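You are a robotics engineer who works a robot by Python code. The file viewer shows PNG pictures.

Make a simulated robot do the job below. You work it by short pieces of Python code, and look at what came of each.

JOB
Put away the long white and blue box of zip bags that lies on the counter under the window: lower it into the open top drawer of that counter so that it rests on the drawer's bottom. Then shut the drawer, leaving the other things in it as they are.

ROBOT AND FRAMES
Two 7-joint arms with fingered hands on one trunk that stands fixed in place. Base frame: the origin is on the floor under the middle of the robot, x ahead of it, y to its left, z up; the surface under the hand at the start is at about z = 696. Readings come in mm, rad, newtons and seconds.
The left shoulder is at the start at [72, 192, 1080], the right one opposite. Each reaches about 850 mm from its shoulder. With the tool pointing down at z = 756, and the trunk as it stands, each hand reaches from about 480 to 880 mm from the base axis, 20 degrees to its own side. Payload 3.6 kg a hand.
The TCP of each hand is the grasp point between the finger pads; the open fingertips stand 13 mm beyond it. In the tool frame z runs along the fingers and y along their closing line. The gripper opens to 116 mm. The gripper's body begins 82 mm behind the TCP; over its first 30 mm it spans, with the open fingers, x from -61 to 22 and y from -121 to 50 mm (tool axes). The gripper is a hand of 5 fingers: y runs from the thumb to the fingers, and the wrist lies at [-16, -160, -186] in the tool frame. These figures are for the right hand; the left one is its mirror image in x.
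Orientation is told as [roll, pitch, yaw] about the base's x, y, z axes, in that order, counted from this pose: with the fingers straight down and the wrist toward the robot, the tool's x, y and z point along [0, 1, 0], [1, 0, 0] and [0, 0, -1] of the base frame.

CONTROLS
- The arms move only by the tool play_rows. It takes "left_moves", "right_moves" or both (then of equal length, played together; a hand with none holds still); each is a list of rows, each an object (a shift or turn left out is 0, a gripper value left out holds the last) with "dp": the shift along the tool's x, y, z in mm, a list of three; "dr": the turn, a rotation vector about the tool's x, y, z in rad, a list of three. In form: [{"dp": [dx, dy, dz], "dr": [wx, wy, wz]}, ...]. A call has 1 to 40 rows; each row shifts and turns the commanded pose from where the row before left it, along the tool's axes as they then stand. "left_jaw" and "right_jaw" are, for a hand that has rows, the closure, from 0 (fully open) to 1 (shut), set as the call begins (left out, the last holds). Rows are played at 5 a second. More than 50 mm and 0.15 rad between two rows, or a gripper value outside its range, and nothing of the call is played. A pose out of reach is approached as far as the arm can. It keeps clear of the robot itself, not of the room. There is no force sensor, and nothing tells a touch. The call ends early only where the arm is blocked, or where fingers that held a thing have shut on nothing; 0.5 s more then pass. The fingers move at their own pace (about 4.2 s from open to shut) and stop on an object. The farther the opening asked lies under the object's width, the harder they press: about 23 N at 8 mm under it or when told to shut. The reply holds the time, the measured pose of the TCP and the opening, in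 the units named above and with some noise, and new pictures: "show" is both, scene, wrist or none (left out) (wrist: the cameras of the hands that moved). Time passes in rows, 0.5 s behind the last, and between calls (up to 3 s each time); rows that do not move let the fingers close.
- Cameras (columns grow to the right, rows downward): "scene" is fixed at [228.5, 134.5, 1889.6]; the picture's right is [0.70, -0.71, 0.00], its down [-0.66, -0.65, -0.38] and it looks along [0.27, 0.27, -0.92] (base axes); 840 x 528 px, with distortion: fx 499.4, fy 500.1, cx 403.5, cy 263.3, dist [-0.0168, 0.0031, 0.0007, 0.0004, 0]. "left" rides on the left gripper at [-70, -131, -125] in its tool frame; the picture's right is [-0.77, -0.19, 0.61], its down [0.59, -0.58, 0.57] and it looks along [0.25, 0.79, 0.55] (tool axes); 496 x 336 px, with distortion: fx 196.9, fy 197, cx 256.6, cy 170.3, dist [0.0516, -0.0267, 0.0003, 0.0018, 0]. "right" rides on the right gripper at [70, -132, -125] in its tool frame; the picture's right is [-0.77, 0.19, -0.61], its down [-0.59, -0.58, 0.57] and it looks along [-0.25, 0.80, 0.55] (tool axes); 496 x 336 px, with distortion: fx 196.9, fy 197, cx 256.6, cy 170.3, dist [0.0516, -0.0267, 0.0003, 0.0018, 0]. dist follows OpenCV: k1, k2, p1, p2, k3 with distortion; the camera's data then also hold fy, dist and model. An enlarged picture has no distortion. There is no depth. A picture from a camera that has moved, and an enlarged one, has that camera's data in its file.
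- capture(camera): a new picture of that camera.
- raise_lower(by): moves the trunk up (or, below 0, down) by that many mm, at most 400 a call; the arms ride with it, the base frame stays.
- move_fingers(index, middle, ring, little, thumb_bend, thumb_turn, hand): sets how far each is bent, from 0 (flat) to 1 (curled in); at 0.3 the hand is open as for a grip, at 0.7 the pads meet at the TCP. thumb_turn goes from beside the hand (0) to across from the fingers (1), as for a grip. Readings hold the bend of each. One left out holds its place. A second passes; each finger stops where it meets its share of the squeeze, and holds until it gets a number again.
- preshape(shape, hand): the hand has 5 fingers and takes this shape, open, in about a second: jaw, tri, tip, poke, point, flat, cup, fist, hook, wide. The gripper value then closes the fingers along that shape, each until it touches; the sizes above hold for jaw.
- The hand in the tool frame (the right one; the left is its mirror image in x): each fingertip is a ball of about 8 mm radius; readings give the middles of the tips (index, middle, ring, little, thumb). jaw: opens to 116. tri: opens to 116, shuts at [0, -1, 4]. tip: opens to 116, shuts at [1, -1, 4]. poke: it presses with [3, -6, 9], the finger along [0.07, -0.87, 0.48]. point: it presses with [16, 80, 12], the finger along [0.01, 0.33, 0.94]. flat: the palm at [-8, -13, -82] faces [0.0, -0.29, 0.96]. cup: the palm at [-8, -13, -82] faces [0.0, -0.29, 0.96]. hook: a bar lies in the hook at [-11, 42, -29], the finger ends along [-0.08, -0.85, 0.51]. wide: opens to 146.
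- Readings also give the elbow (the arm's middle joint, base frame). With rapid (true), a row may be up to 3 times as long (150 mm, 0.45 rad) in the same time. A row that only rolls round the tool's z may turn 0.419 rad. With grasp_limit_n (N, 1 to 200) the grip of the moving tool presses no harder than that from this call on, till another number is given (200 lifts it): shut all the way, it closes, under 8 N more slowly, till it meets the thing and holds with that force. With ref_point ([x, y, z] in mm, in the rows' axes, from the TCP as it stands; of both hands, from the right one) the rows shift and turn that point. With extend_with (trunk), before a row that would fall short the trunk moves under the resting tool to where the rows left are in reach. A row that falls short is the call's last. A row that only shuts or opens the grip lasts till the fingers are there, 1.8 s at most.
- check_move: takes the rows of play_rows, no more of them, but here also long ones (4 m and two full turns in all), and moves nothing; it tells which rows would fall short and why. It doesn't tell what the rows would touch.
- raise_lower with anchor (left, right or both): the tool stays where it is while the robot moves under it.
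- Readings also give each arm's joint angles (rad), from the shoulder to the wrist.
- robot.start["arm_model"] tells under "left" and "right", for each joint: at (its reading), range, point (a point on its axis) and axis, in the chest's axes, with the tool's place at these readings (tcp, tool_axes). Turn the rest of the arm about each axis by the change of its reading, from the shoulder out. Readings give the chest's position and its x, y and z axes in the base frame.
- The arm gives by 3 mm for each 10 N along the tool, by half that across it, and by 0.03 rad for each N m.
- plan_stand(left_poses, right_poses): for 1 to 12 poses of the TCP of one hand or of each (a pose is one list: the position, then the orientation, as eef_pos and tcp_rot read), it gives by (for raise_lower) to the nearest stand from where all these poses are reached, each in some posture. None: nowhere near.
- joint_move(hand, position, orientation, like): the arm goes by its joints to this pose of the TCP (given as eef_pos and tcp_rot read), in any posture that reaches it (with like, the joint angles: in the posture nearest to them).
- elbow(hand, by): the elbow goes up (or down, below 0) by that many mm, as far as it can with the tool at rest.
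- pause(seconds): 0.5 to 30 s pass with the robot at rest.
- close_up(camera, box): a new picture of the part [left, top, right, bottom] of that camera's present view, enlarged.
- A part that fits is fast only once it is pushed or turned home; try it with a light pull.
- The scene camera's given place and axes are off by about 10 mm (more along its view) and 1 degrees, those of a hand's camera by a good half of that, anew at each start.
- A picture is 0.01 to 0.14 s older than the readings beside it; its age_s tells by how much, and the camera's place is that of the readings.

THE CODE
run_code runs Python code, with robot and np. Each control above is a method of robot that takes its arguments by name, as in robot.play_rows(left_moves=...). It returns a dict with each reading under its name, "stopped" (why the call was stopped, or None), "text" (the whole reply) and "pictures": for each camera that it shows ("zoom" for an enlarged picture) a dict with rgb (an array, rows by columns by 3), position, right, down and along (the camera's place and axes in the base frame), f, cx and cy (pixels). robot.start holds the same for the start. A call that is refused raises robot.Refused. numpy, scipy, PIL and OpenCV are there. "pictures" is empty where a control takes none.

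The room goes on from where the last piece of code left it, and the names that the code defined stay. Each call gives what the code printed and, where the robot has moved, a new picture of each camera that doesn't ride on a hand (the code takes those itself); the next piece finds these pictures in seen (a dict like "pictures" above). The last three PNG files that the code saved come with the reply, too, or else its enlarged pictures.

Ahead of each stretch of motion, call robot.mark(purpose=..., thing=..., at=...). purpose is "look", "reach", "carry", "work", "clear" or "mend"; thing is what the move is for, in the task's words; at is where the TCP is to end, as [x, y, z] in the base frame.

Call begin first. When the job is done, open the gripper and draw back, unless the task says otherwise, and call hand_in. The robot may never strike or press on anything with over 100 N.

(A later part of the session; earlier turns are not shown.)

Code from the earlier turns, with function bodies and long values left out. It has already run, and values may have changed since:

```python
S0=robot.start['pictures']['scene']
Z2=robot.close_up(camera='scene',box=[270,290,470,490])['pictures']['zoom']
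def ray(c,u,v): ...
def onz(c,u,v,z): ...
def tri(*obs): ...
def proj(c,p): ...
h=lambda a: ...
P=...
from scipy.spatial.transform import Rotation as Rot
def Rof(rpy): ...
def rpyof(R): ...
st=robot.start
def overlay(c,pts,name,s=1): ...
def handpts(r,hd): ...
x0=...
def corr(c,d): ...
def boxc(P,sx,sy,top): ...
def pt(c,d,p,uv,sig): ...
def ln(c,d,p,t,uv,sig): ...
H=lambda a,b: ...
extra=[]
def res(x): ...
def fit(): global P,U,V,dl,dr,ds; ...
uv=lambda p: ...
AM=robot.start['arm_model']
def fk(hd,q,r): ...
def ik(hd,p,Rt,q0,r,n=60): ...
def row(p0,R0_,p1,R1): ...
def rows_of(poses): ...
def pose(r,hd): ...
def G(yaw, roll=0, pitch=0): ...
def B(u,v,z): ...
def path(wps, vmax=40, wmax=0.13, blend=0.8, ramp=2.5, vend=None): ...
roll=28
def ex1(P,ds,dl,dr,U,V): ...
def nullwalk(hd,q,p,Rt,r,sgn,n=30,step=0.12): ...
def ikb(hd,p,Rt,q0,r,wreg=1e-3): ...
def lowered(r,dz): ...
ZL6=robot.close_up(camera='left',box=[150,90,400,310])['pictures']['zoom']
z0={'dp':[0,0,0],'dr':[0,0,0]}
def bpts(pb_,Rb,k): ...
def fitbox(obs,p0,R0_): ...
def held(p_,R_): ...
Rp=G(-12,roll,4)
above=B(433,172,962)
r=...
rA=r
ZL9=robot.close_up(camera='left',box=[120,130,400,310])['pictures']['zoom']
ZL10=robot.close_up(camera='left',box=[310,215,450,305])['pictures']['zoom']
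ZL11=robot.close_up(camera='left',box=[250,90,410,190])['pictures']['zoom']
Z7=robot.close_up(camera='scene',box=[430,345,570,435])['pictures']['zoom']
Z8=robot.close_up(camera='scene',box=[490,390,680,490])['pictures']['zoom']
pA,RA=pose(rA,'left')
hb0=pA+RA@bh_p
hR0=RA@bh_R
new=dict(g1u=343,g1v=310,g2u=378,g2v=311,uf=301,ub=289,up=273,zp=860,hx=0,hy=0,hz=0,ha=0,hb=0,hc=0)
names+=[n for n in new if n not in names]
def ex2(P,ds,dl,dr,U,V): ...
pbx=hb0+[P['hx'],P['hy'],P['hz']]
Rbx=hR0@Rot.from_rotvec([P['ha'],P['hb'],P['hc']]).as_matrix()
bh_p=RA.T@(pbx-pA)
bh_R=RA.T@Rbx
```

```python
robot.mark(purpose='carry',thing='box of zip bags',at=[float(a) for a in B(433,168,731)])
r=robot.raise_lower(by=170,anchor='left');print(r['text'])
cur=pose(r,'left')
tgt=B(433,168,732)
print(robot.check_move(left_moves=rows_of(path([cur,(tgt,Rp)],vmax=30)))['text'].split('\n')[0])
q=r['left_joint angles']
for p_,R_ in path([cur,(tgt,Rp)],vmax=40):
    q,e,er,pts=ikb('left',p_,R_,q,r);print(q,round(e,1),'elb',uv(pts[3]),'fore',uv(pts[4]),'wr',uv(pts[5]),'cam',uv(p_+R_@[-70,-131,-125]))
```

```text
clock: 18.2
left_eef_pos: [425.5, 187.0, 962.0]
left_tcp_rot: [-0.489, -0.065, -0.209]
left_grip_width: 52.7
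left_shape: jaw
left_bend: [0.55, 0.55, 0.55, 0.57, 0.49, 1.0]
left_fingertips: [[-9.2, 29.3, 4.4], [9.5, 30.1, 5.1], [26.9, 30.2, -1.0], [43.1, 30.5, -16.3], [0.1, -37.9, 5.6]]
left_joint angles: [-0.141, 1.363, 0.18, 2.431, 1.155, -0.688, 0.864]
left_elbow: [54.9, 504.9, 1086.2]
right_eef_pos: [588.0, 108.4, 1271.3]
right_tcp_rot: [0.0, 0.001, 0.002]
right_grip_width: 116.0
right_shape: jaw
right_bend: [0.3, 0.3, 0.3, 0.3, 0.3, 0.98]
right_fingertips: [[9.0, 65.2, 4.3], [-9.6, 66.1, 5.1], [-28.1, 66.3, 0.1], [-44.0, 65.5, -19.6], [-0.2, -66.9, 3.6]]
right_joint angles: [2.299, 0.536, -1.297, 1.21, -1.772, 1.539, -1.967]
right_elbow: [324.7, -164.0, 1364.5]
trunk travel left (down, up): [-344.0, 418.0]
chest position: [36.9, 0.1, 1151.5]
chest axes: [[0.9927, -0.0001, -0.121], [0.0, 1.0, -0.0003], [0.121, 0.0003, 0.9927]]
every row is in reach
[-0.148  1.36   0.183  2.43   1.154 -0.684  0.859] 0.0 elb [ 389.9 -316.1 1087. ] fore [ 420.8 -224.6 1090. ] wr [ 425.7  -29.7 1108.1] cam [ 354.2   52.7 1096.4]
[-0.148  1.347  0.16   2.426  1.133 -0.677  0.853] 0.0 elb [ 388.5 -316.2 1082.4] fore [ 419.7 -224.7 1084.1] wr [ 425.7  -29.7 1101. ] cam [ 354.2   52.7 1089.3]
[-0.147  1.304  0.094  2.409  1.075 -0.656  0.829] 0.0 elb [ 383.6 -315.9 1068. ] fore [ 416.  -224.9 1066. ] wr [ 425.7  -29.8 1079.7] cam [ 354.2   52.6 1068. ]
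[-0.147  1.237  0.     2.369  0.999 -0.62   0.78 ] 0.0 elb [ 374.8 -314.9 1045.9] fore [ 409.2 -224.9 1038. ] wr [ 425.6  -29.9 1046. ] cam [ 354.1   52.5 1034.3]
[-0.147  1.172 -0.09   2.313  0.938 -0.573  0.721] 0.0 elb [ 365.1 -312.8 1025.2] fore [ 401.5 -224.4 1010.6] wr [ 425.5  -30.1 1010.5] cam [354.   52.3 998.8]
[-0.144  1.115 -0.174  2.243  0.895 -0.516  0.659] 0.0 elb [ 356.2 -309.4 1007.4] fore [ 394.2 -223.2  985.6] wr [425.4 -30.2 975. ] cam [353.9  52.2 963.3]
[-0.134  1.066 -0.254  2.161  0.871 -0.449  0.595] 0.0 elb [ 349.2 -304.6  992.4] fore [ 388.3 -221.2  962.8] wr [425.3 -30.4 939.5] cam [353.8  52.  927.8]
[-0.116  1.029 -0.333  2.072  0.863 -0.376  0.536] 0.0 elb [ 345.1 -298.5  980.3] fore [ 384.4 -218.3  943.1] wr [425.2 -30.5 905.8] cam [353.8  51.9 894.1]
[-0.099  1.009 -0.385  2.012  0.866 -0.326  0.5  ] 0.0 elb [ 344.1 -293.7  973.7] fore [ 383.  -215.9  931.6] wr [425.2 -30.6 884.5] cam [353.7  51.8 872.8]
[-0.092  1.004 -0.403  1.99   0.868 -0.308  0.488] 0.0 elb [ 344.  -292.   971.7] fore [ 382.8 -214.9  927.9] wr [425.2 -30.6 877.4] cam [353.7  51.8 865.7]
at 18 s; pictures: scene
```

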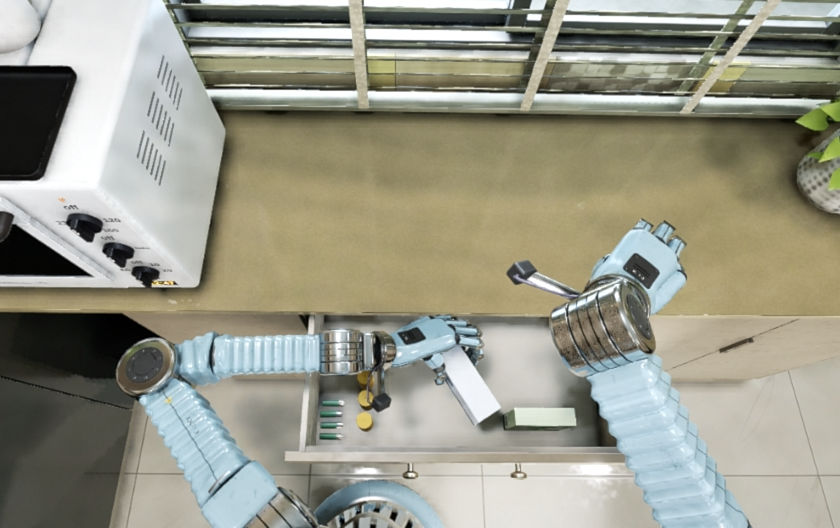

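```python
tgt=B(432,168,732)
rd=rows_of(path([(above,Rp),(tgt,Rp)],vmax=28,ramp=5))
c=robot.check_move(left_moves=rd)['text'];print(len(rd),c)
if 'every row' in c:
    robot.mark(purpose='carry',thing='box of zip bags',at=[float(a) for a in tgt])
    r=robot.play_rows(left_moves=rd);print(r['text']);print(uv(pose(r,'left')[0]),uv(np.array(r['left_elbow'])))
    ZL12=robot.close_up(camera='left',box=[120,90,420,310])['pictures']['zoom']
    gp=[B(P['g1u'],P['g1v'],P['zb']),B(P['g2u'],P['g2v'],P['zb'])]+[B(P['uf'],v_,P['zb']) for v_ in (150,200,250)]+[B(u_,P['vr'],P['zb']) for u_ in (450,500)]
    overlay(corr(ZL12,dl),held(*pose(r,'left'))+gp,'l.png',2)
    Z9=robot.close_up(camera='scene',box=[290,300,590,480])['pictures']['zoom']
    overlay(corr(Z9,ds),held(*pose(r,'left')),'z1.png',1.3)
```

```text
14 every row is in reach
left fingertips at the last pose, as now bent (base frame): [[450.0, 170.0, 734.0], [455.0, 186.0, 725.0], [459.0, 203.0, 722.0], [463.0, 224.0, 728.0], [386.0, 191.0, 724.0]]
clock: 21.2
left_eef_pos: [423.3, 186.2, 731.9]
left_tcp_rot: [-0.489, -0.065, -0.211]
left_grip_width: 52.6
left_shape: jaw
left_bend: [0.55, 0.55, 0.55, 0.57, 0.49, 1.0]
left_fingertips: [[-9.2, 29.3, 4.4], [9.5, 30.1, 5.1], [26.9, 30.2, -1.0], [43.1, 30.5, -16.3], [0.1, -37.9, 5.6]]
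left_joint angles: [-0.096, 1.004, -0.401, 2.002, 0.852, -0.318, 0.508]
left_elbow: [34.8, 449.4, 972.6]
right_eef_pos: [588.7, 108.1, 1272.5]
right_tcp_rot: [0.0, -0.001, 0.002]
right_grip_width: 116.0
right_shape: jaw
right_bend: [0.3, 0.3, 0.3, 0.3, 0.3, 0.98]
right_fingertips: [[9.0, 65.2, 4.3], [-9.6, 66.1, 5.1], [-28.1, 66.3, 0.1], [-44.0, 65.5, -19.6], [-0.2, -66.9, 3.6]]
right_joint angles: [2.299, 0.536, -1.295, 1.204, -1.773, 1.539, -1.97]
right_elbow: [324.7, -164.0, 1364.5]
left joints allow a turn about the tool's z of: [0.0, -1.571]
trunk travel left (down, up): [-344.0, 418.0]
chest position: [37.0, 0.1, 1151.3]
chest axes: [[0.9926, -0.0001, -0.1212], [0.0, 1.0, -0.0003], [0.1212, 0.0003, 0.9926]]
[431.1 167.4 731.9] [ 342.2 -293.4  972.6]
at 21 s; pictures: scene, l.png, z1.png
```

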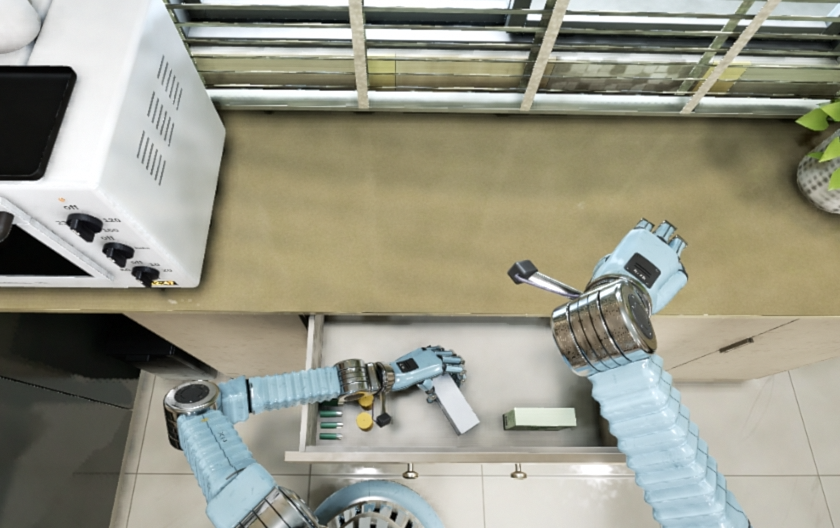

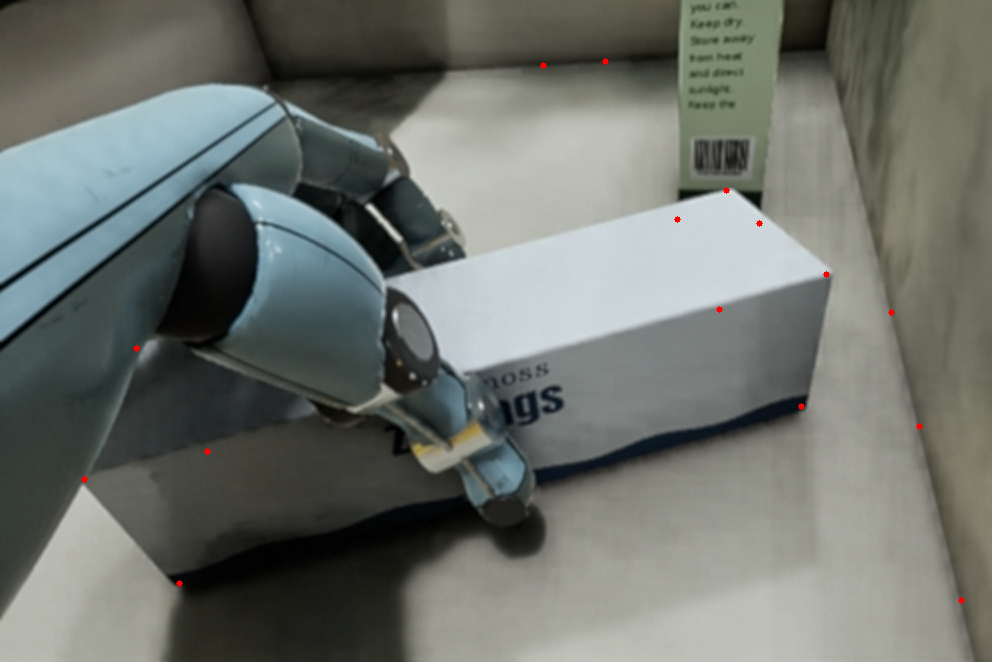

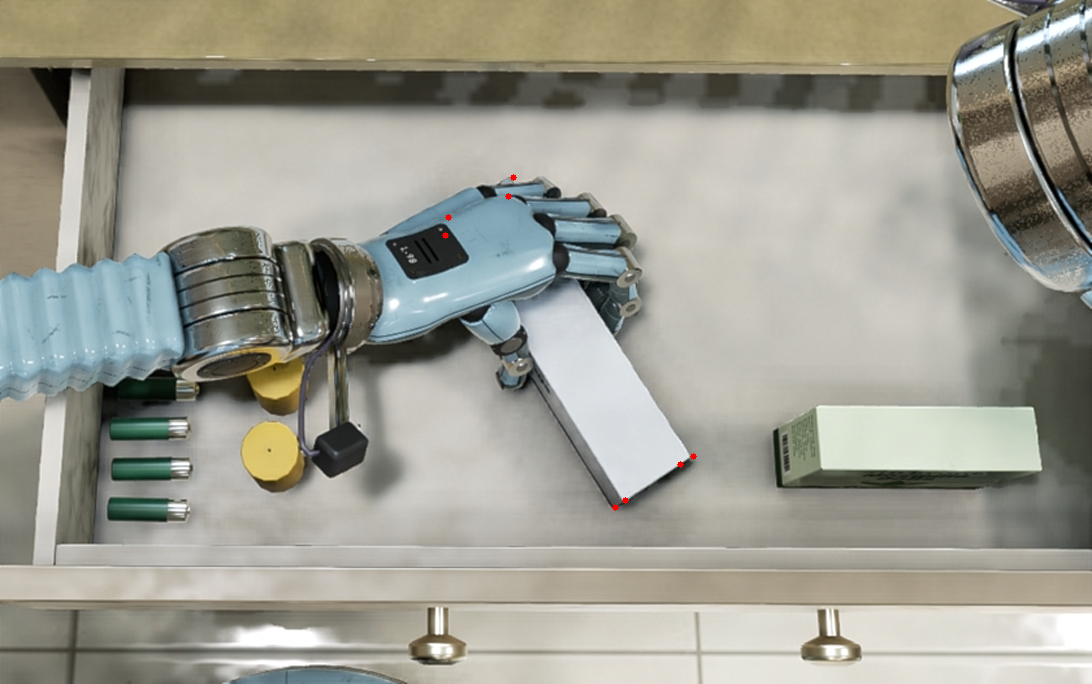

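```python
def onplane(c,px,n,dv):
    o,d=ray(c,*px);return o+d*(dv-o@n)/(d@n)
print('door edge',uv(onplane(corr(ZL11,dl),H(129,350),V,558)),uv(onplane(corr(ZL11,dl),H(120,288),V,558)))
print('door handle top',[uv(tri((corr(ZL11,dl),*H(333,281)),(corr(S0,ds),752,340))[0])])
pr=pose(r,'right');print(uv(pr[0]))
for vv,yw in [(400,45),(400,55),(205,70)]:
    Rr=G(yw);p0=B(190,vv,755)
    pa=path([pr,(B(185,vv,930),Rr),(p0,Rr)],vmax=40,ramp=3,blend=1.3)
    pp_=path([(p0,Rr),(B(525,vv,755),Rr)],vmax=40)
    print(vv,yw,len(pa),robot.check_move(right_moves=rows_of(pa)+rows_of(pp_))['text'].split('\n')[0])
    q=r['right_joint angles']
    for k,(p_,R_) in enumerate(pa+pp_):
        q,e,er,pts=ikb('right',p_,R_,q,r)
        if k%3==0 or k==len(pa+pp_)-1:print('  ',uv(p_),q.round(2),round(e,1),'elb',uv(pts[3]),'wr',uv(pts[5]))
```

```text
door edge [569.1 558.  821.2] [568.2 558.  853.9]
door handle top [array([560.8, 957.6, 663.7])]
[ 492.9  339.5 1272.5]
400 45 20 every row is in reach
   [ 492.9  339.5 1272.5] [ 2.3   0.53 -1.3   1.2  -1.77  1.54 -1.97] 0.0 elb [ 115.4  345.3 1366.1] wr [ 367.9  237.9 1458.6]
   [ 453.2  347.3 1228.3] [ 2.2   0.73 -1.28  1.57 -1.79  1.48 -1.89] 0.0 elb [  73.3  398.6 1350. ] wr [ 318.6  258.9 1414.4]
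   [ 373.7  362.9 1139.9] [ 1.98  1.06 -1.26  2.07 -1.87  1.29 -1.88] 0.0 elb [ -15.7  464.2 1304.2] wr [ 224.1  303.3 1326. ]
   [ 294.2  378.6 1051.4] [ 1.73  1.39 -1.3   2.39 -2.01  0.99 -2.02] 0.0 elb [-120.   484.4 1258. ] wr [ 135.7  350.2 1237.7]
   [218.6 393.4 961.5] [ 1.45  1.67 -1.45  2.49 -2.18  0.57 -2.3 ] 0.0 elb [-210.7  462.9 1233.4] wr [  57.7  396.  1147.8]
   [188.3 399.8 854.4] [ 1.07  1.61 -1.46  2.38 -2.64  0.36 -2.22] 0.0 elb [-218.   468.  1183.9] wr [  28.2  415.5 1040.7]
   [189.8 400.  761.7] [ 0.7   1.39 -1.28  2.18 -2.86  0.34 -2.23] 0.0 elb [-212.   466.9 1099. ] wr [ 29.7 416.2 947.9]
   [197.9 400.  755. ] [ 0.7   1.36 -1.27  2.15 -2.85  0.35 -2.26] 0.0 elb [-205.7  467.6 1089.3] wr [ 37.8 416.2 941.3]
   [298.4 400.  755. ] [ 0.94  1.1  -1.36  1.96 -2.68  0.46 -2.31] 0.0 elb [-115.5  484.5 1062.8] wr [138.3 416.2 941.3]
   [416.6 400.  755. ] [ 1.17  0.79 -1.45  1.6  -2.48  0.44 -2.38] 0.0 elb [  -2.3  474.2 1057.4] wr [256.5 416.2 941.3]
   [517.1 400.  755. ] [ 1.37  0.48 -1.61  1.13 -2.08  0.3  -2.61] 0.0 elb [  99.7  430.7 1073.3] wr [357.1 416.2 941.3]
   [525. 400. 755.] [ 1.39  0.46 -1.63  1.08 -2.01  0.28 -2.65] 0.0 elb [ 108.2  424.9 1074.9] wr [364.9 416.2 941.3]
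400 55 20 every row is in reach
   [ 492.9  339.5 1272.5] [ 2.3   0.53 -1.3   1.2  -1.77  1.54 -1.97] 0.0 elb [ 115.4  345.3 1366.1] wr [ 367.9  237.9 1458.6]
   [ 453.2  347.3 1228.3] [ 2.19  0.74 -1.27  1.57 -1.79  1.46 -1.91] 0.0 elb [  71.3  401.  1348.7] wr [ 316.6  261.9 1414.4]
   [ 373.7  362.9 1139.9] [ 1.96  1.08 -1.25  2.07 -1.85  1.24 -1.96] 0.0 elb [ -23.   468.  1299.1] wr [ 220.4  313.6 1326. ]
   [ 294.2  378.6 1051.4] [ 1.69  1.42 -1.28  2.35 -1.92  0.88 -2.21] 0.0 elb [-131.4  483.9 1253.4] wr [ 133.6  368.2 1237.7]
   [218.6 393.4 961.5] [ 1.45  1.68 -1.45  2.41 -1.85  0.45 -2.74] 0.0 elb [-213.5  461.4 1233.7] wr [  60.   420.9 1147.9]
   [188.3 399.8 854.4] [ 1.17  1.61 -1.55  2.29 -2.02  0.21 -2.93] 0.0 elb [-212.1  469.9 1191.9] wr [  33.4  443.  1040.8]
   [189.8 400.  761.7] [ 0.83  1.41 -1.39  2.1  -2.32  0.17 -2.83] 0.0 elb [-200.4  474.2 1113.8] wr [ 35.  443.7 948. ]
   [197.9 400.  755. ] [ 0.82  1.37 -1.38  2.07 -2.33  0.18 -2.83] 0.0 elb [-193.7  475.5 1105. ] wr [ 43.1 443.7 941.3]
   [298.4 400.  755. ] [ 1.    1.11 -1.4   1.87 -2.24  0.3  -2.82] 0.0 elb [-109.5  488.5 1074.6] wr [143.6 443.7 941.3]
   [416.6 400.  755. ] [ 1.22  0.79 -1.5   1.5  -1.97  0.3  -2.96] 0.0 elb [   4.3  476.4 1069.7] wr [261.8 443.7 941.3]
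   [517.1 400.  755. ] [ 1.5   0.48 -1.87  1.12 -1.57  0.1  -3.  ] 9.3 elb [ 114.1  429.6 1106. ] wr [352.6 425.9 941.9]
   [525. 400. 755.] [ 1.5   0.46 -1.86  1.1  -1.57  0.11 -3.  ] 11.0 elb [ 118.6  425.5 1103.7] wr [358.7 423.2 942. ]
205 70 21 right hand would fall short: row 10, 11, 12, 13, 14, 15, 16, 17, 18, 19, 31 (row 10: joint 4 at its end (1 is at the shoulder); short by 27.0 mm and 0.07 rad; another posture of the arm reaches the last pose; with extend_with the robot looks for a place from which the rows are in reach)
   [ 492.9  339.5 1272.5] [ 2.3   0.53 -1.3   1.2  -1.77  1.54 -1.97] 0.0 elb [ 115.4  345.3 1366.1] wr [ 367.9  237.9 1458.6]
   [ 455.8  323.3 1231.3] [ 2.21  0.7  -1.26  1.58 -1.78  1.48 -1.89] 0.0 elb [  78.7  392.1 1353.2] wr [ 317.3  241.1 1417.4]
   [ 381.7  290.9 1148.8] [ 2.03  0.95 -1.21  2.11 -1.84  1.3  -1.85] 0.0 elb [  15.2  450.5 1314.7] wr [ 225.3  252.3 1334.9]
   [ 307.5  258.5 1066.3] [ 1.81  1.15 -1.21  2.48 -1.98  1.08 -1.92] 0.0 elb [ -45.3  483.  1268.6] wr [ 146.7  266.9 1252.5]
   [234.5 226.6 983.3] [ 0.69  0.25 -0.16  2.51 -2.15  2.01 -2.95] 29.5 elb [ 18.1 353.3 909. ] wr [ 120.6  308.6 1176.1]
   [190.5 206.8 887.9] [ 0.59  1.05 -0.74  2.51 -2.07  0.95 -3.  ] 35.7 elb [-165.2  454.  1012.4] wr [  88.5  322.9 1060. ]
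   [189.3 205.  780.7] [ 0.37  1.04 -0.97  2.47 -2.52  0.77 -3.  ] 0.0 elb [-207.2  417.6  979.6] wr [ 51.1 287.3 967. ]
   [190. 205. 755.] [ 0.37  1.02 -1.04  2.4  -2.57  0.7  -3.  ] 0.0 elb [-205.4  415.8  975.9] wr [ 51.8 287.3 941.3]
   [259. 205. 755.] [ 0.54  0.84 -1.06  2.24 -2.51  0.78 -2.99] 0.0 elb [-136.8  419.3  950.1] wr [120.8 287.3 941.3]
   [377.2 205.  755. ] [ 0.81  0.58 -1.11  1.89 -2.39  0.78 -3.  ] 0.0 elb [-20.5 415.5 949.7] wr [239.  287.3 941.3]
   [493.5 205.  755. ] [ 1.18  0.36 -1.35  1.4  -2.13  0.53 -3.  ] 0.0 elb [  98.5  400.5 1012.9] wr [355.3 287.3 941.3]
   [525. 205. 755.] [ 1.36  0.29 -1.56  1.23 -1.91  0.36 -3.  ] 0.0 elb [ 139.5  386.7 1054.4] wr [386.8 287.3 941.3]
at 21 s; pictures: scene
```

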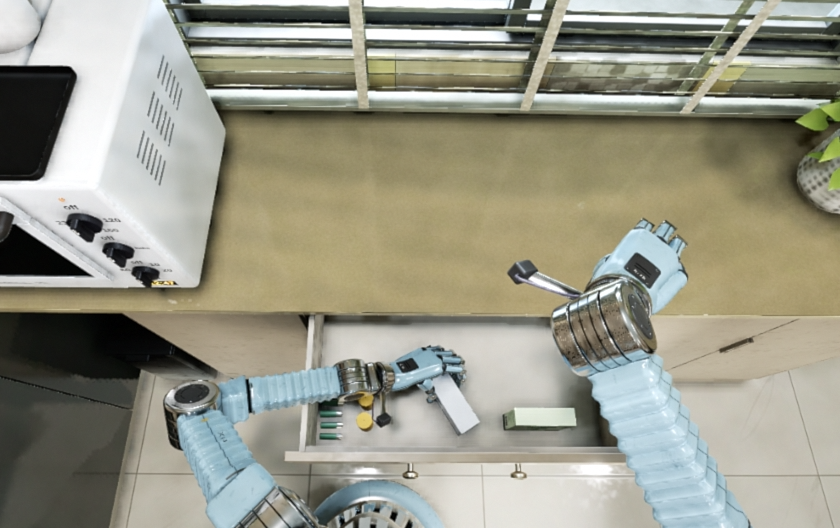

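```python
rg=np.array(AM['right']['range'])
for vv,yw,rl,pi_ in [(400,45,0,0),(400,45,0,-10),(400,45,0,-20),(420,45,0,-15),(420,50,0,-15),(440,45,0,-10),(420,45,10,-10),(420,45,-10,-10)]:
    Rr=G(yw,rl,pi_);p0=B(180,vv,760)
    pa=path([pr,(B(178,vv,930),Rr),(p0,Rr)],vmax=40,ramp=3,blend=1.3)
    pp_=path([(p0,Rr),(B(520,vv,760),Rr)],vmax=40)
    q=r['right_joint angles'];Q=[];E=[]
    for k,(p_,R_) in enumerate(pa+pp_):
        q,e,er,pts=ikb('right',p_,R_,q,r);Q.append(q);E.append(e)
    Q=np.array(Q)
    print(vv,yw,rl,pi_,'margin',np.minimum(Q-rg[:,0],rg[:,1]-Q).min(0).round(2),'q6min',Q[:,5].min().round(2),round(max(E),1),robot.check_move(right_moves=rows_of(pa)+rows_of(pp_))['text'].split('\n')[0][:70])
```

```text
400 45 0 0 margin [0.67 0.84 0.98 0.01 0.   0.47 0.36] q6min 0.32 0.0 every row is in reach
400 45 0 -10 margin [0.67 0.79 1.04 0.08 0.29 0.47 0.01] q6min 0.48 0.0 every row is in reach
400 45 0 -20 margin [0.67 0.71 0.94 0.16 0.58 0.47 0.  ] q6min 0.67 9.5 right hand would fall short: row 29, 30 (row 29: joint 7 at its end (1
420 45 0 -15 margin [0.67 0.77 0.9  0.17 0.55 0.47 0.  ] q6min 0.53 8.9 right hand would fall short: row 30 (row 30: joint 7 at its end (1 is 
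420 50 0 -15 margin [0.67 0.8  0.81 0.2  0.69 0.47 0.  ] q6min 0.47 17.0 right hand would fall short: row 28, 29, 30, 31 (row 28: joint 7 at it
440 45 0 -10 margin [0.67 0.83 0.86 0.19 0.53 0.47 0.  ] q6min 0.38 9.4 every row is in reach
420 45 10 -10 margin [0.67 0.79 0.99 0.04 0.06 0.47 0.17] q6min 0.56 0.0 every row is in reach
420 45 -10 -10 margin [0.67 0.85 1.02 0.21 0.93 0.47 0.  ] q6min 0.3 15.7 right hand would fall short: row 28, 29, 30, 31 (row 28: joint 7 at it
at 21 s; pictures: scene
```

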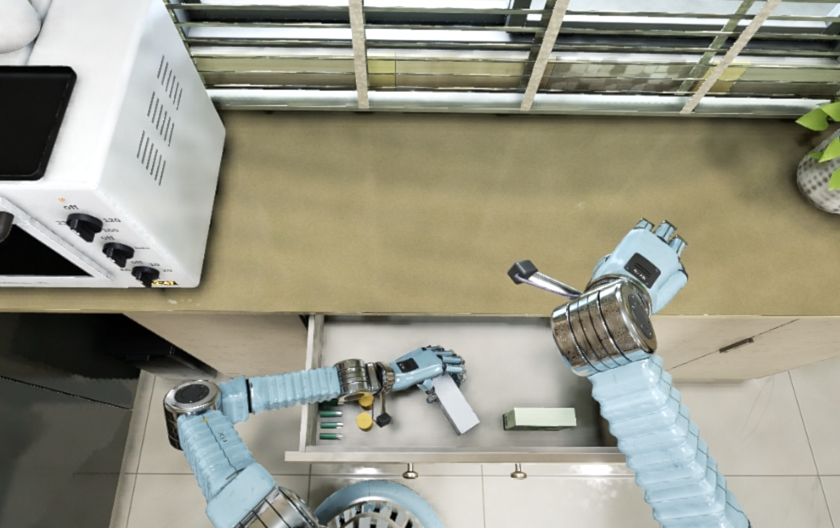

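```python
seat=tgt-[0,0,3.5]
robot.mark(purpose='carry',thing='box of zip bags',at=[float(a) for a in seat])
r=robot.play_rows(left_moves=rows_of(path([(tgt,Rp),(seat,Rp)])));print(uv(pose(r,'left')[0]),r['left_grip_width'],r['stopped'])
out=B(420,150,990)
ro=[z0]+rows_of(path([(seat,Rp),(seat+[0,0,60],Rp),(out,Rp)],vmax=32,ramp=4))
c=robot.check_move(left_moves=ro)['text'];print(len(ro),c)
if 'every row' in c:
    robot.mark(purpose='clear',thing='box of zip bags',at=[float(a) for a in out])
    r=robot.play_rows(left_moves=[z0],left_jaw=0.28);print(r['left_grip_width'],r['left_fingertips'],r['stopped'])
    if r['left_grip_width']>75:
        r=robot.play_rows(left_moves=ro[1:]);print(r['text'])
    Z10=robot.close_up(camera='scene',box=[280,290,660,490])['pictures']['zoom']
    overlay(Z10,[],'z1.png',1.5)
    overlay(robot.capture(camera='left')['pictures']['left'],[],'l.png',2)
```

```text
[430.5 167.5 729.8] 52.6 None
14 every row is in reach
left fingertips at the last pose, as now bent (base frame): [[428.0, 174.0, 992.0], [434.0, 190.0, 983.0], [437.0, 207.0, 980.0], [441.0, 228.0, 986.0], [365.0, 195.0, 982.0]]
82.9 [[-7.7, 49.3, 3.4], [10.7, 50.7, 4.3], [28.3, 50.3, -0.2], [43.7, 53.5, -17.4], [-0.4, -49.6, 4.3]] None
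clock: 26.3
left_eef_pos: [401.5, 190.0, 991.1]
left_tcp_rot: [-0.487, -0.066, -0.209]
left_grip_width: 82.8
left_shape: jaw
left_bend: [0.41, 0.41, 0.41, 0.41, 0.42, 0.99]
left_fingertips: [[-7.7, 49.3, 3.4], [10.7, 50.7, 4.3], [28.3, 50.3, -0.2], [43.7, 53.5, -17.4], [-0.4, -49.6, 4.3]]
left_joint angles: [-0.314, 1.398, 0.422, 2.501, 1.26, -0.695, 0.86]
left_elbow: [27.2, 500.7, 1111.3]
right_eef_pos: [588.6, 108.1, 1272.5]
right_tcp_rot: [0.0, -0.001, 0.002]
right_grip_width: 116.0
right_shape: jaw
right_bend: [0.3, 0.3, 0.3, 0.3, 0.3, 0.98]
right_fingertips: [[9.0, 65.2, 4.3], [-9.6, 66.1, 5.1], [-28.1, 66.3, 0.1], [-44.0, 65.5, -19.6], [-0.2, -66.9, 3.6]]
right_joint angles: [2.299, 0.536, -1.295, 1.204, -1.773, 1.539, -1.97]
right_elbow: [325.5, -164.8, 1366.5]
left joints allow a turn about the tool's z of: [0.0, 0.0]
trunk travel left (down, up): [-344.0, 418.0]
chest position: [36.9, 0.1, 1151.3]
chest axes: [[0.9926, 0.0, -0.1211], [0.0, 1.0, -0.0003], [0.1211, 0.0003, 0.9926]]
at 26 s; pictures: scene, z1.png, l.png
```

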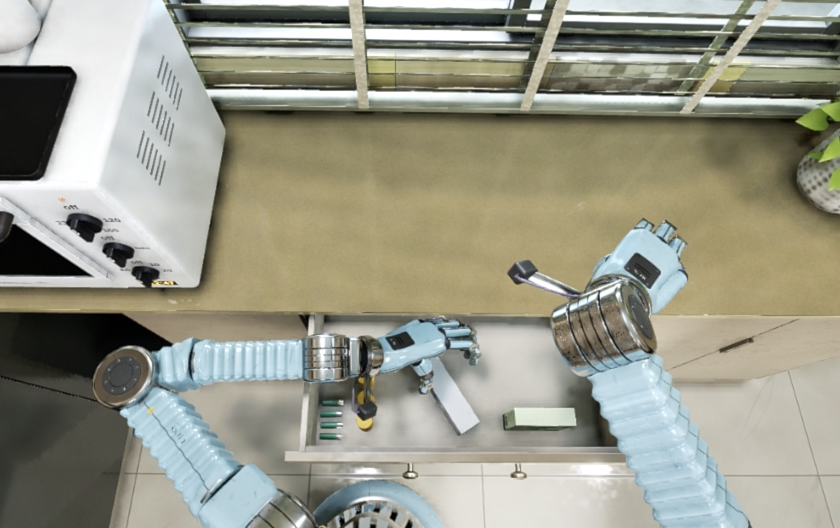

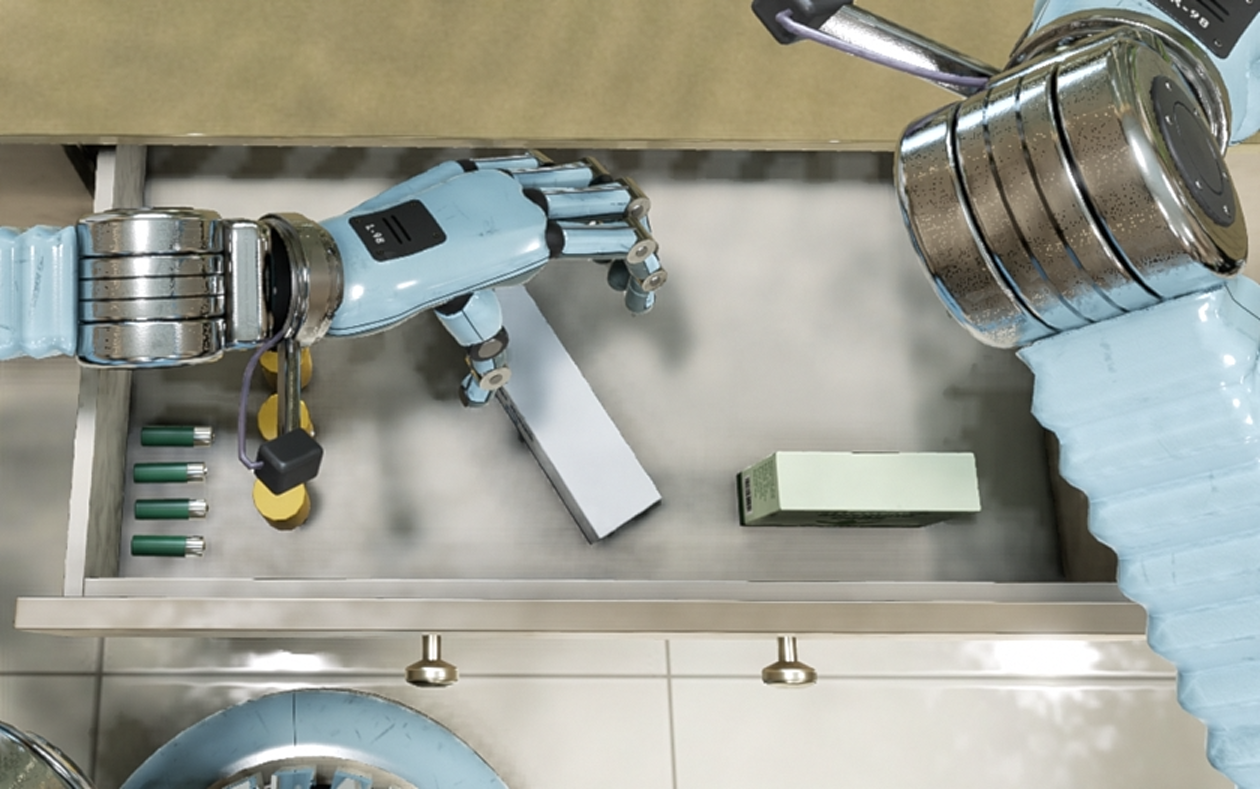

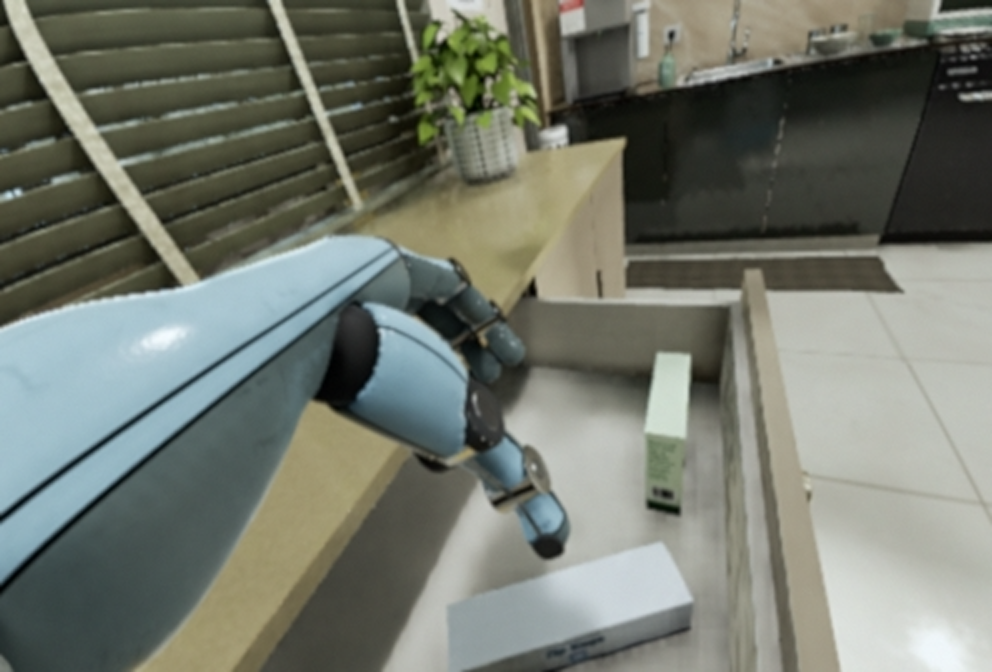

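```python
pr=pose(r,'right');vv=422;Rr=G(45,0,-3);p0=B(188,vv,758)
pa=path([pr,(B(180,vv,930),Rr),(p0,Rr)],vmax=38,ramp=3.5,blend=1.3)
for p_,R_ in pa: print(uv(p_),end=' ')
c=robot.check_move(right_moves=rows_of(pa)+rows_of(path([(p0,Rr),(B(525,vv,758),Rr)],vmax=30)))['text'];print(c)
if 'every row' in c:
    robot.mark(purpose='reach',thing='top drawer',at=[float(a) for a in p0])
    r=robot.play_rows(right_moves=rows_of(pa),right_jaw=0.85);print(r['text'],uv(pose(r,'right')[0]))
    Z11=robot.close_up(camera='scene',box=[490,420,660,528])['pictures']['zoom']
    overlay(corr(Z11,ds),handpts(r,'right')[:5],'z1.png',1)
    R3=robot.capture(camera='right')['pictures']['right']
    overlay(R3,[],'r.png',2)
```

```text
[ 492.9  339.5 1272.5] [ 489.4  340.4 1268.7] [ 478.9  343.1 1257.2] [ 461.5  347.7 1238.1] [ 437.9  354.  1212.4] [ 413.5  360.4 1185.6] [ 389.1  366.8 1158.9] [ 364.7  373.3 1132.2] [ 340.3  379.7 1105.5] [ 315.9  386.2 1078.8] [ 291.5  392.6 1052. ] [ 267.1  399.  1025.3] [243.  405.4 998.4] [220.4 411.4 971. ] [201.7 416.4 942.1] [189.8 419.8 910.6] [185.  421.4 876.4] [184.6 421.9 840.4] [185.9 422.  805.2] [187. 422. 779.] [187.8 422.  763.2] [188. 422. 758.] every row is in reach
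right fingertips at the last pose, as now bent (base frame): [[708.0, 125.0, 749.0], [722.0, 111.0, 749.0], [735.0, 99.0, 754.0], [747.0, 88.0, 774.0], [621.0, 25.0, 758.0]]
clock: 30.9
left_eef_pos: [401.6, 189.6, 991.1]
left_tcp_rot: [-0.488, -0.068, -0.209]
left_grip_width: 82.8
left_shape: jaw
left_bend: [0.41, 0.41, 0.41, 0.41, 0.42, 0.99]
left_fingertips: [[-7.7, 49.3, 3.4], [10.7, 50.7, 4.3], [28.3, 50.3, -0.2], [43.7, 53.5, -17.4], [-0.4, -49.6, 4.3]]
left_joint angles: [-0.312, 1.398, 0.414, 2.498, 1.257, -0.691, 0.859]
left_elbow: [28.7, 502.3, 1110.4]
right_eef_pos: [428.9, -166.1, 757.3]
right_tcp_rot: [0.004, 0.058, 0.781]
right_grip_width: 16.3
right_shape: jaw
right_bend: [0.64, 0.64, 0.64, 0.64, 0.65, 1.0]
right_fingertips: [[8.3, 17.0, 4.9], [-9.4, 17.2, 5.4], [-27.3, 17.5, 0.4], [-44.3, 19.2, -16.9], [0.1, -17.8, 4.3]]
right_joint angles: [0.77, 1.398, -1.304, 2.121, -2.602, 0.33, -2.442]
right_elbow: [186.4, -475.5, 1106.5]
right joints allow a turn about the tool's z of: [0.349, 0.0]
trunk travel left (down, up): [-344.0, 418.0]
chest position: [36.9, 1.0, 1151.9]
chest axes: [[0.9928, 0.0, -0.1201], [0.0, 1.0, 0.0], [0.1201, 0.0, 0.9928]] [186.1 420.6 757.3]
at 31 s; pictures: scene, z1.png, r.png
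```

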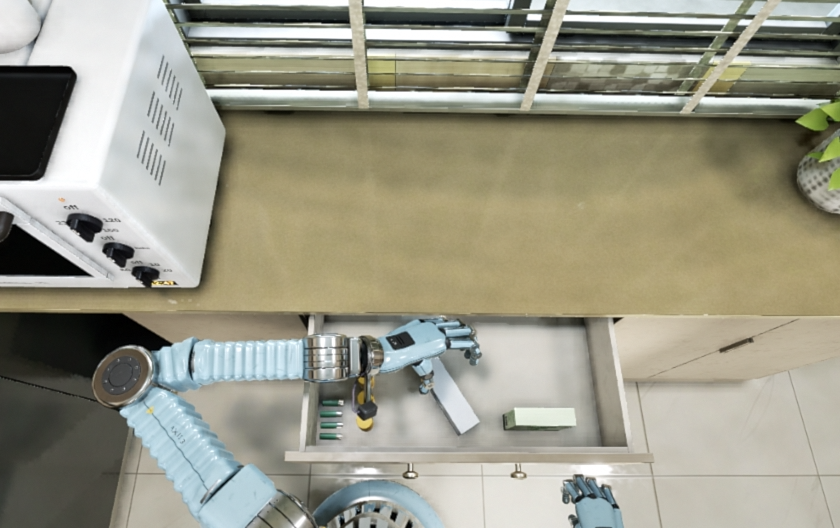

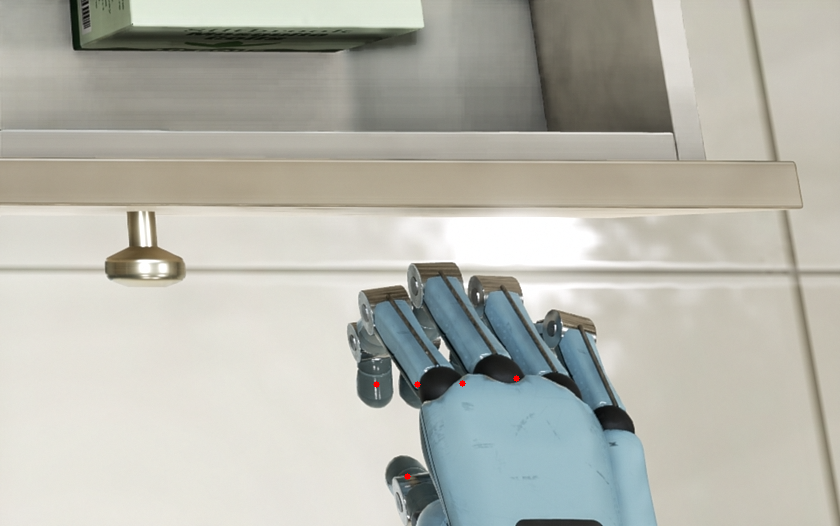

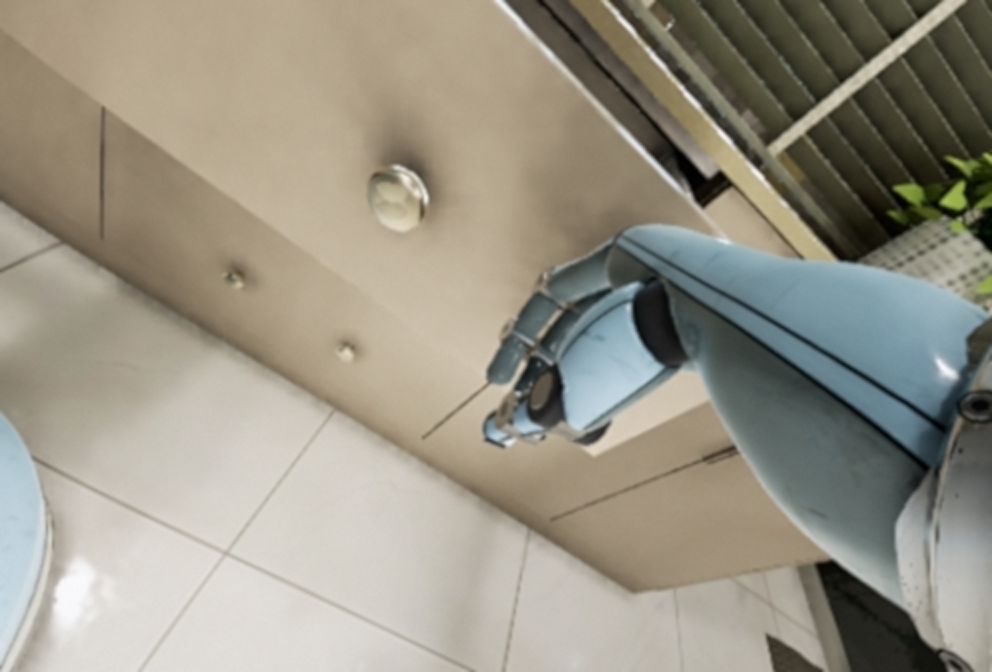

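```python
print('knuckle',uv(onz(corr(Z11,ds),437,262,797)),'panel',uv(onz(corr(Z11,ds),480,206.5,P['zp'])),'panel end',uv(onz(corr(Z11,ds),802,208,P['zp'])))
ZR3=robot.close_up(camera='right',box=[90,70,250,190])['pictures']['zoom']
overlay(ZR3,[],'r.png',2)
ZR4=robot.close_up(camera='right',box=[290,30,440,140])['pictures']['zoom']
overlay(ZR4,[],'z1.png',2)
Z12=robot.close_up(camera='scene',box=[580,300,780,400])['pictures']['zoom']
overlay(Z12,[],'z2.png',1)
```

```text
knuckle [251.1 429.6 797. ] panel [271.4 426.8 864. ] panel end [271.4 555.  864. ]
at 31 s; pictures: r.png, z1.png, z2.png
```

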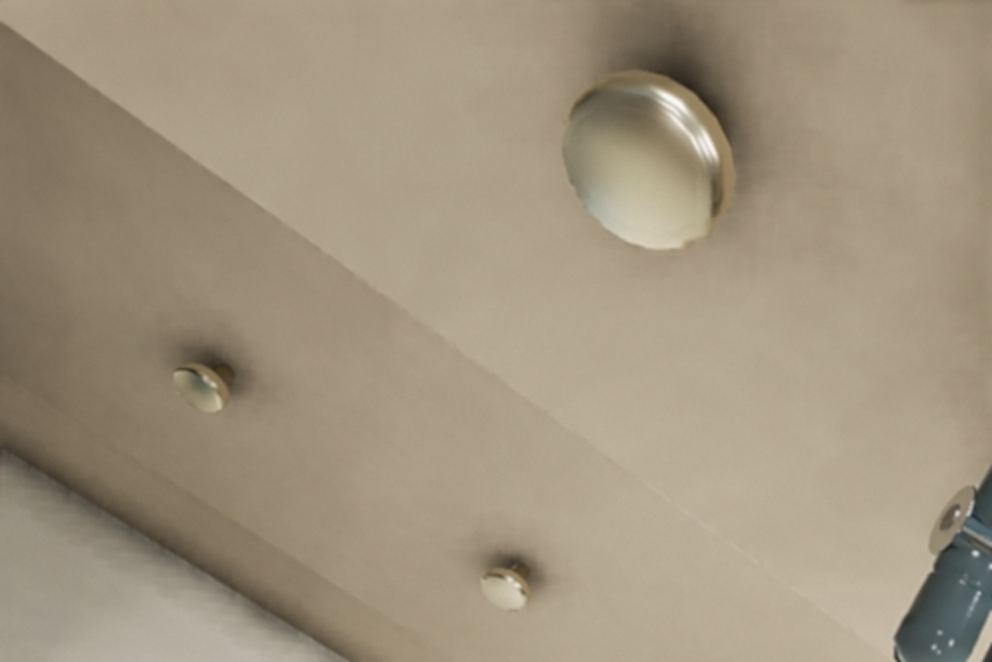

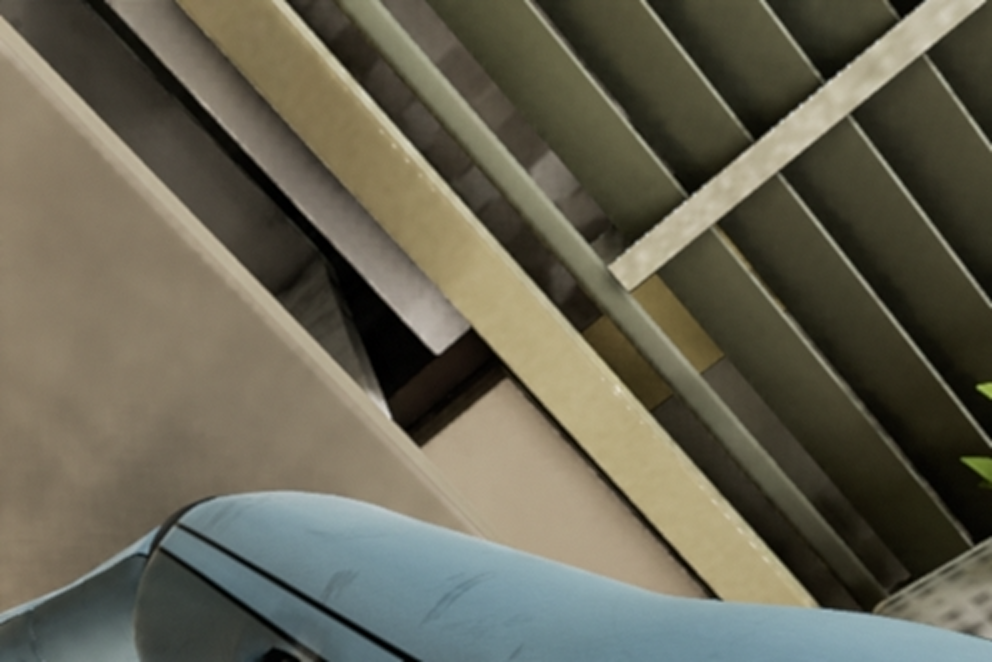

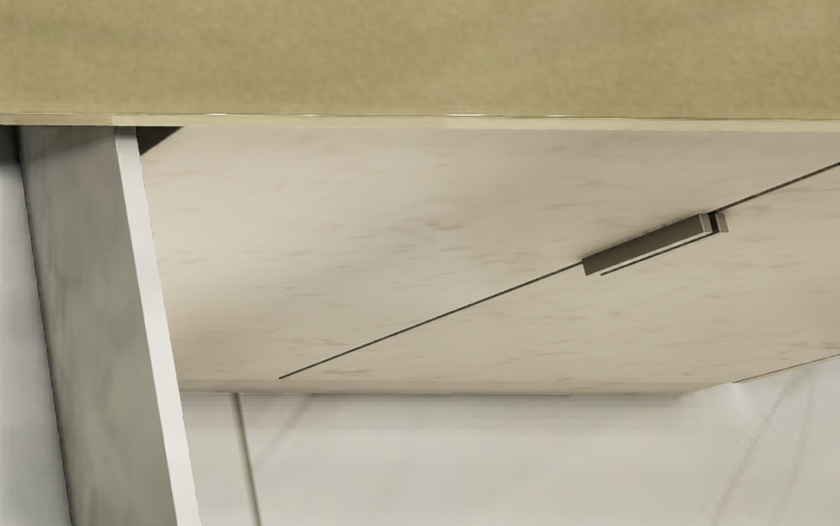

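```python
print('door edge',uv(onplane(corr(Z12,ds),(183,128),V,557.5)),uv(onplane(corr(Z12,ds),(140,155),V,557.5)),uv(onplane(corr(ZR4,dr),H(503,372),V,557.5)))
def pushrows(steps): return [{'dp':[float(a) for a in Rr.T@(U*s_)],'dr':[0,0,0]} for s_ in steps]
st1=[3,5,5,4,3,3,3,4,6,8,10,12,13,13,13,13,12,10,8,6,4,2]
ucmd=188+sum(st1);print(ucmd)
c=robot.check_move(right_moves=pushrows(st1)+pushrows([20]*9))['text'];print(c)
if 'every row' in c:
    robot.mark(purpose='work',thing='top drawer',at=[float(a) for a in B(508,vv,758)])
    r=robot.play_rows(right_moves=pushrows(st1));print(r['text'],uv(pose(r,'right')[0]))
    Z13=robot.close_up(camera='scene',box=[280,290,660,490])['pictures']['zoom']
    overlay(Z13,[],'z1.png',1.5)
    overlay(robot.capture(camera='left')['pictures']['left'],[],'l.png',2)
    R4=robot.capture(camera='right')['pictures']['right'];overlay(R4,[],'r.png',2)
```

```text
door edge [567.8 557.5 836.4] [569.1 557.5 780.1] [567.2 557.5 861.3]
348
every row is in reach
right fingertips at the last pose, as now bent (base frame): [[676.0, 92.0, 752.0], [689.0, 79.0, 752.0], [702.0, 68.0, 757.0], [716.0, 58.0, 774.0], [658.0, 62.0, 755.0]]
clock: 35.7
left_eef_pos: [401.6, 189.7, 991.1]
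left_tcp_rot: [-0.488, -0.068, -0.209]
left_grip_width: 82.8
left_shape: jaw
left_bend: [0.41, 0.41, 0.41, 0.41, 0.42, 0.99]
left_fingertips: [[-7.7, 49.3, 3.4], [10.7, 50.7, 4.3], [28.3, 50.3, -0.2], [43.7, 53.5, -17.4], [-0.4, -49.6, 4.3]]
left_joint angles: [-0.312, 1.398, 0.414, 2.498, 1.257, -0.691, 0.86]
left_elbow: [30.9, 501.1, 1108.2]
right_eef_pos: [543.2, -52.7, 758.6]
right_tcp_rot: [0.003, 0.056, 0.781]
right_grip_width: 16.3
right_shape: jaw
right_bend: [0.64, 0.64, 0.64, 0.64, 0.65, 1.0]
right_fingertips: [[8.3, 17.0, 4.9], [-10.0, 15.3, 4.4], [-27.3, 17.5, 0.4], [-44.3, 19.2, -16.9], [0.1, -17.8, 4.3]]
right_joint angles: [1.08, 0.976, -1.384, 1.766, -2.379, 0.48, -2.522]
right_elbow: [298.6, -389.6, 1070.0]
right joints allow a turn about the tool's z of: [0.349, 0.0]
trunk travel left (down, up): [-344.0, 418.0]
chest position: [36.9, 1.2, 1151.8]
chest axes: [[0.9928, 0.0002, -0.1201], [-0.0002, 1.0, -0.0001], [0.1201, 0.0001, 0.9928]] [347.1 421.2 758.6]
at 36 s; pictures: scene, z1.png, l.png, r.png
```

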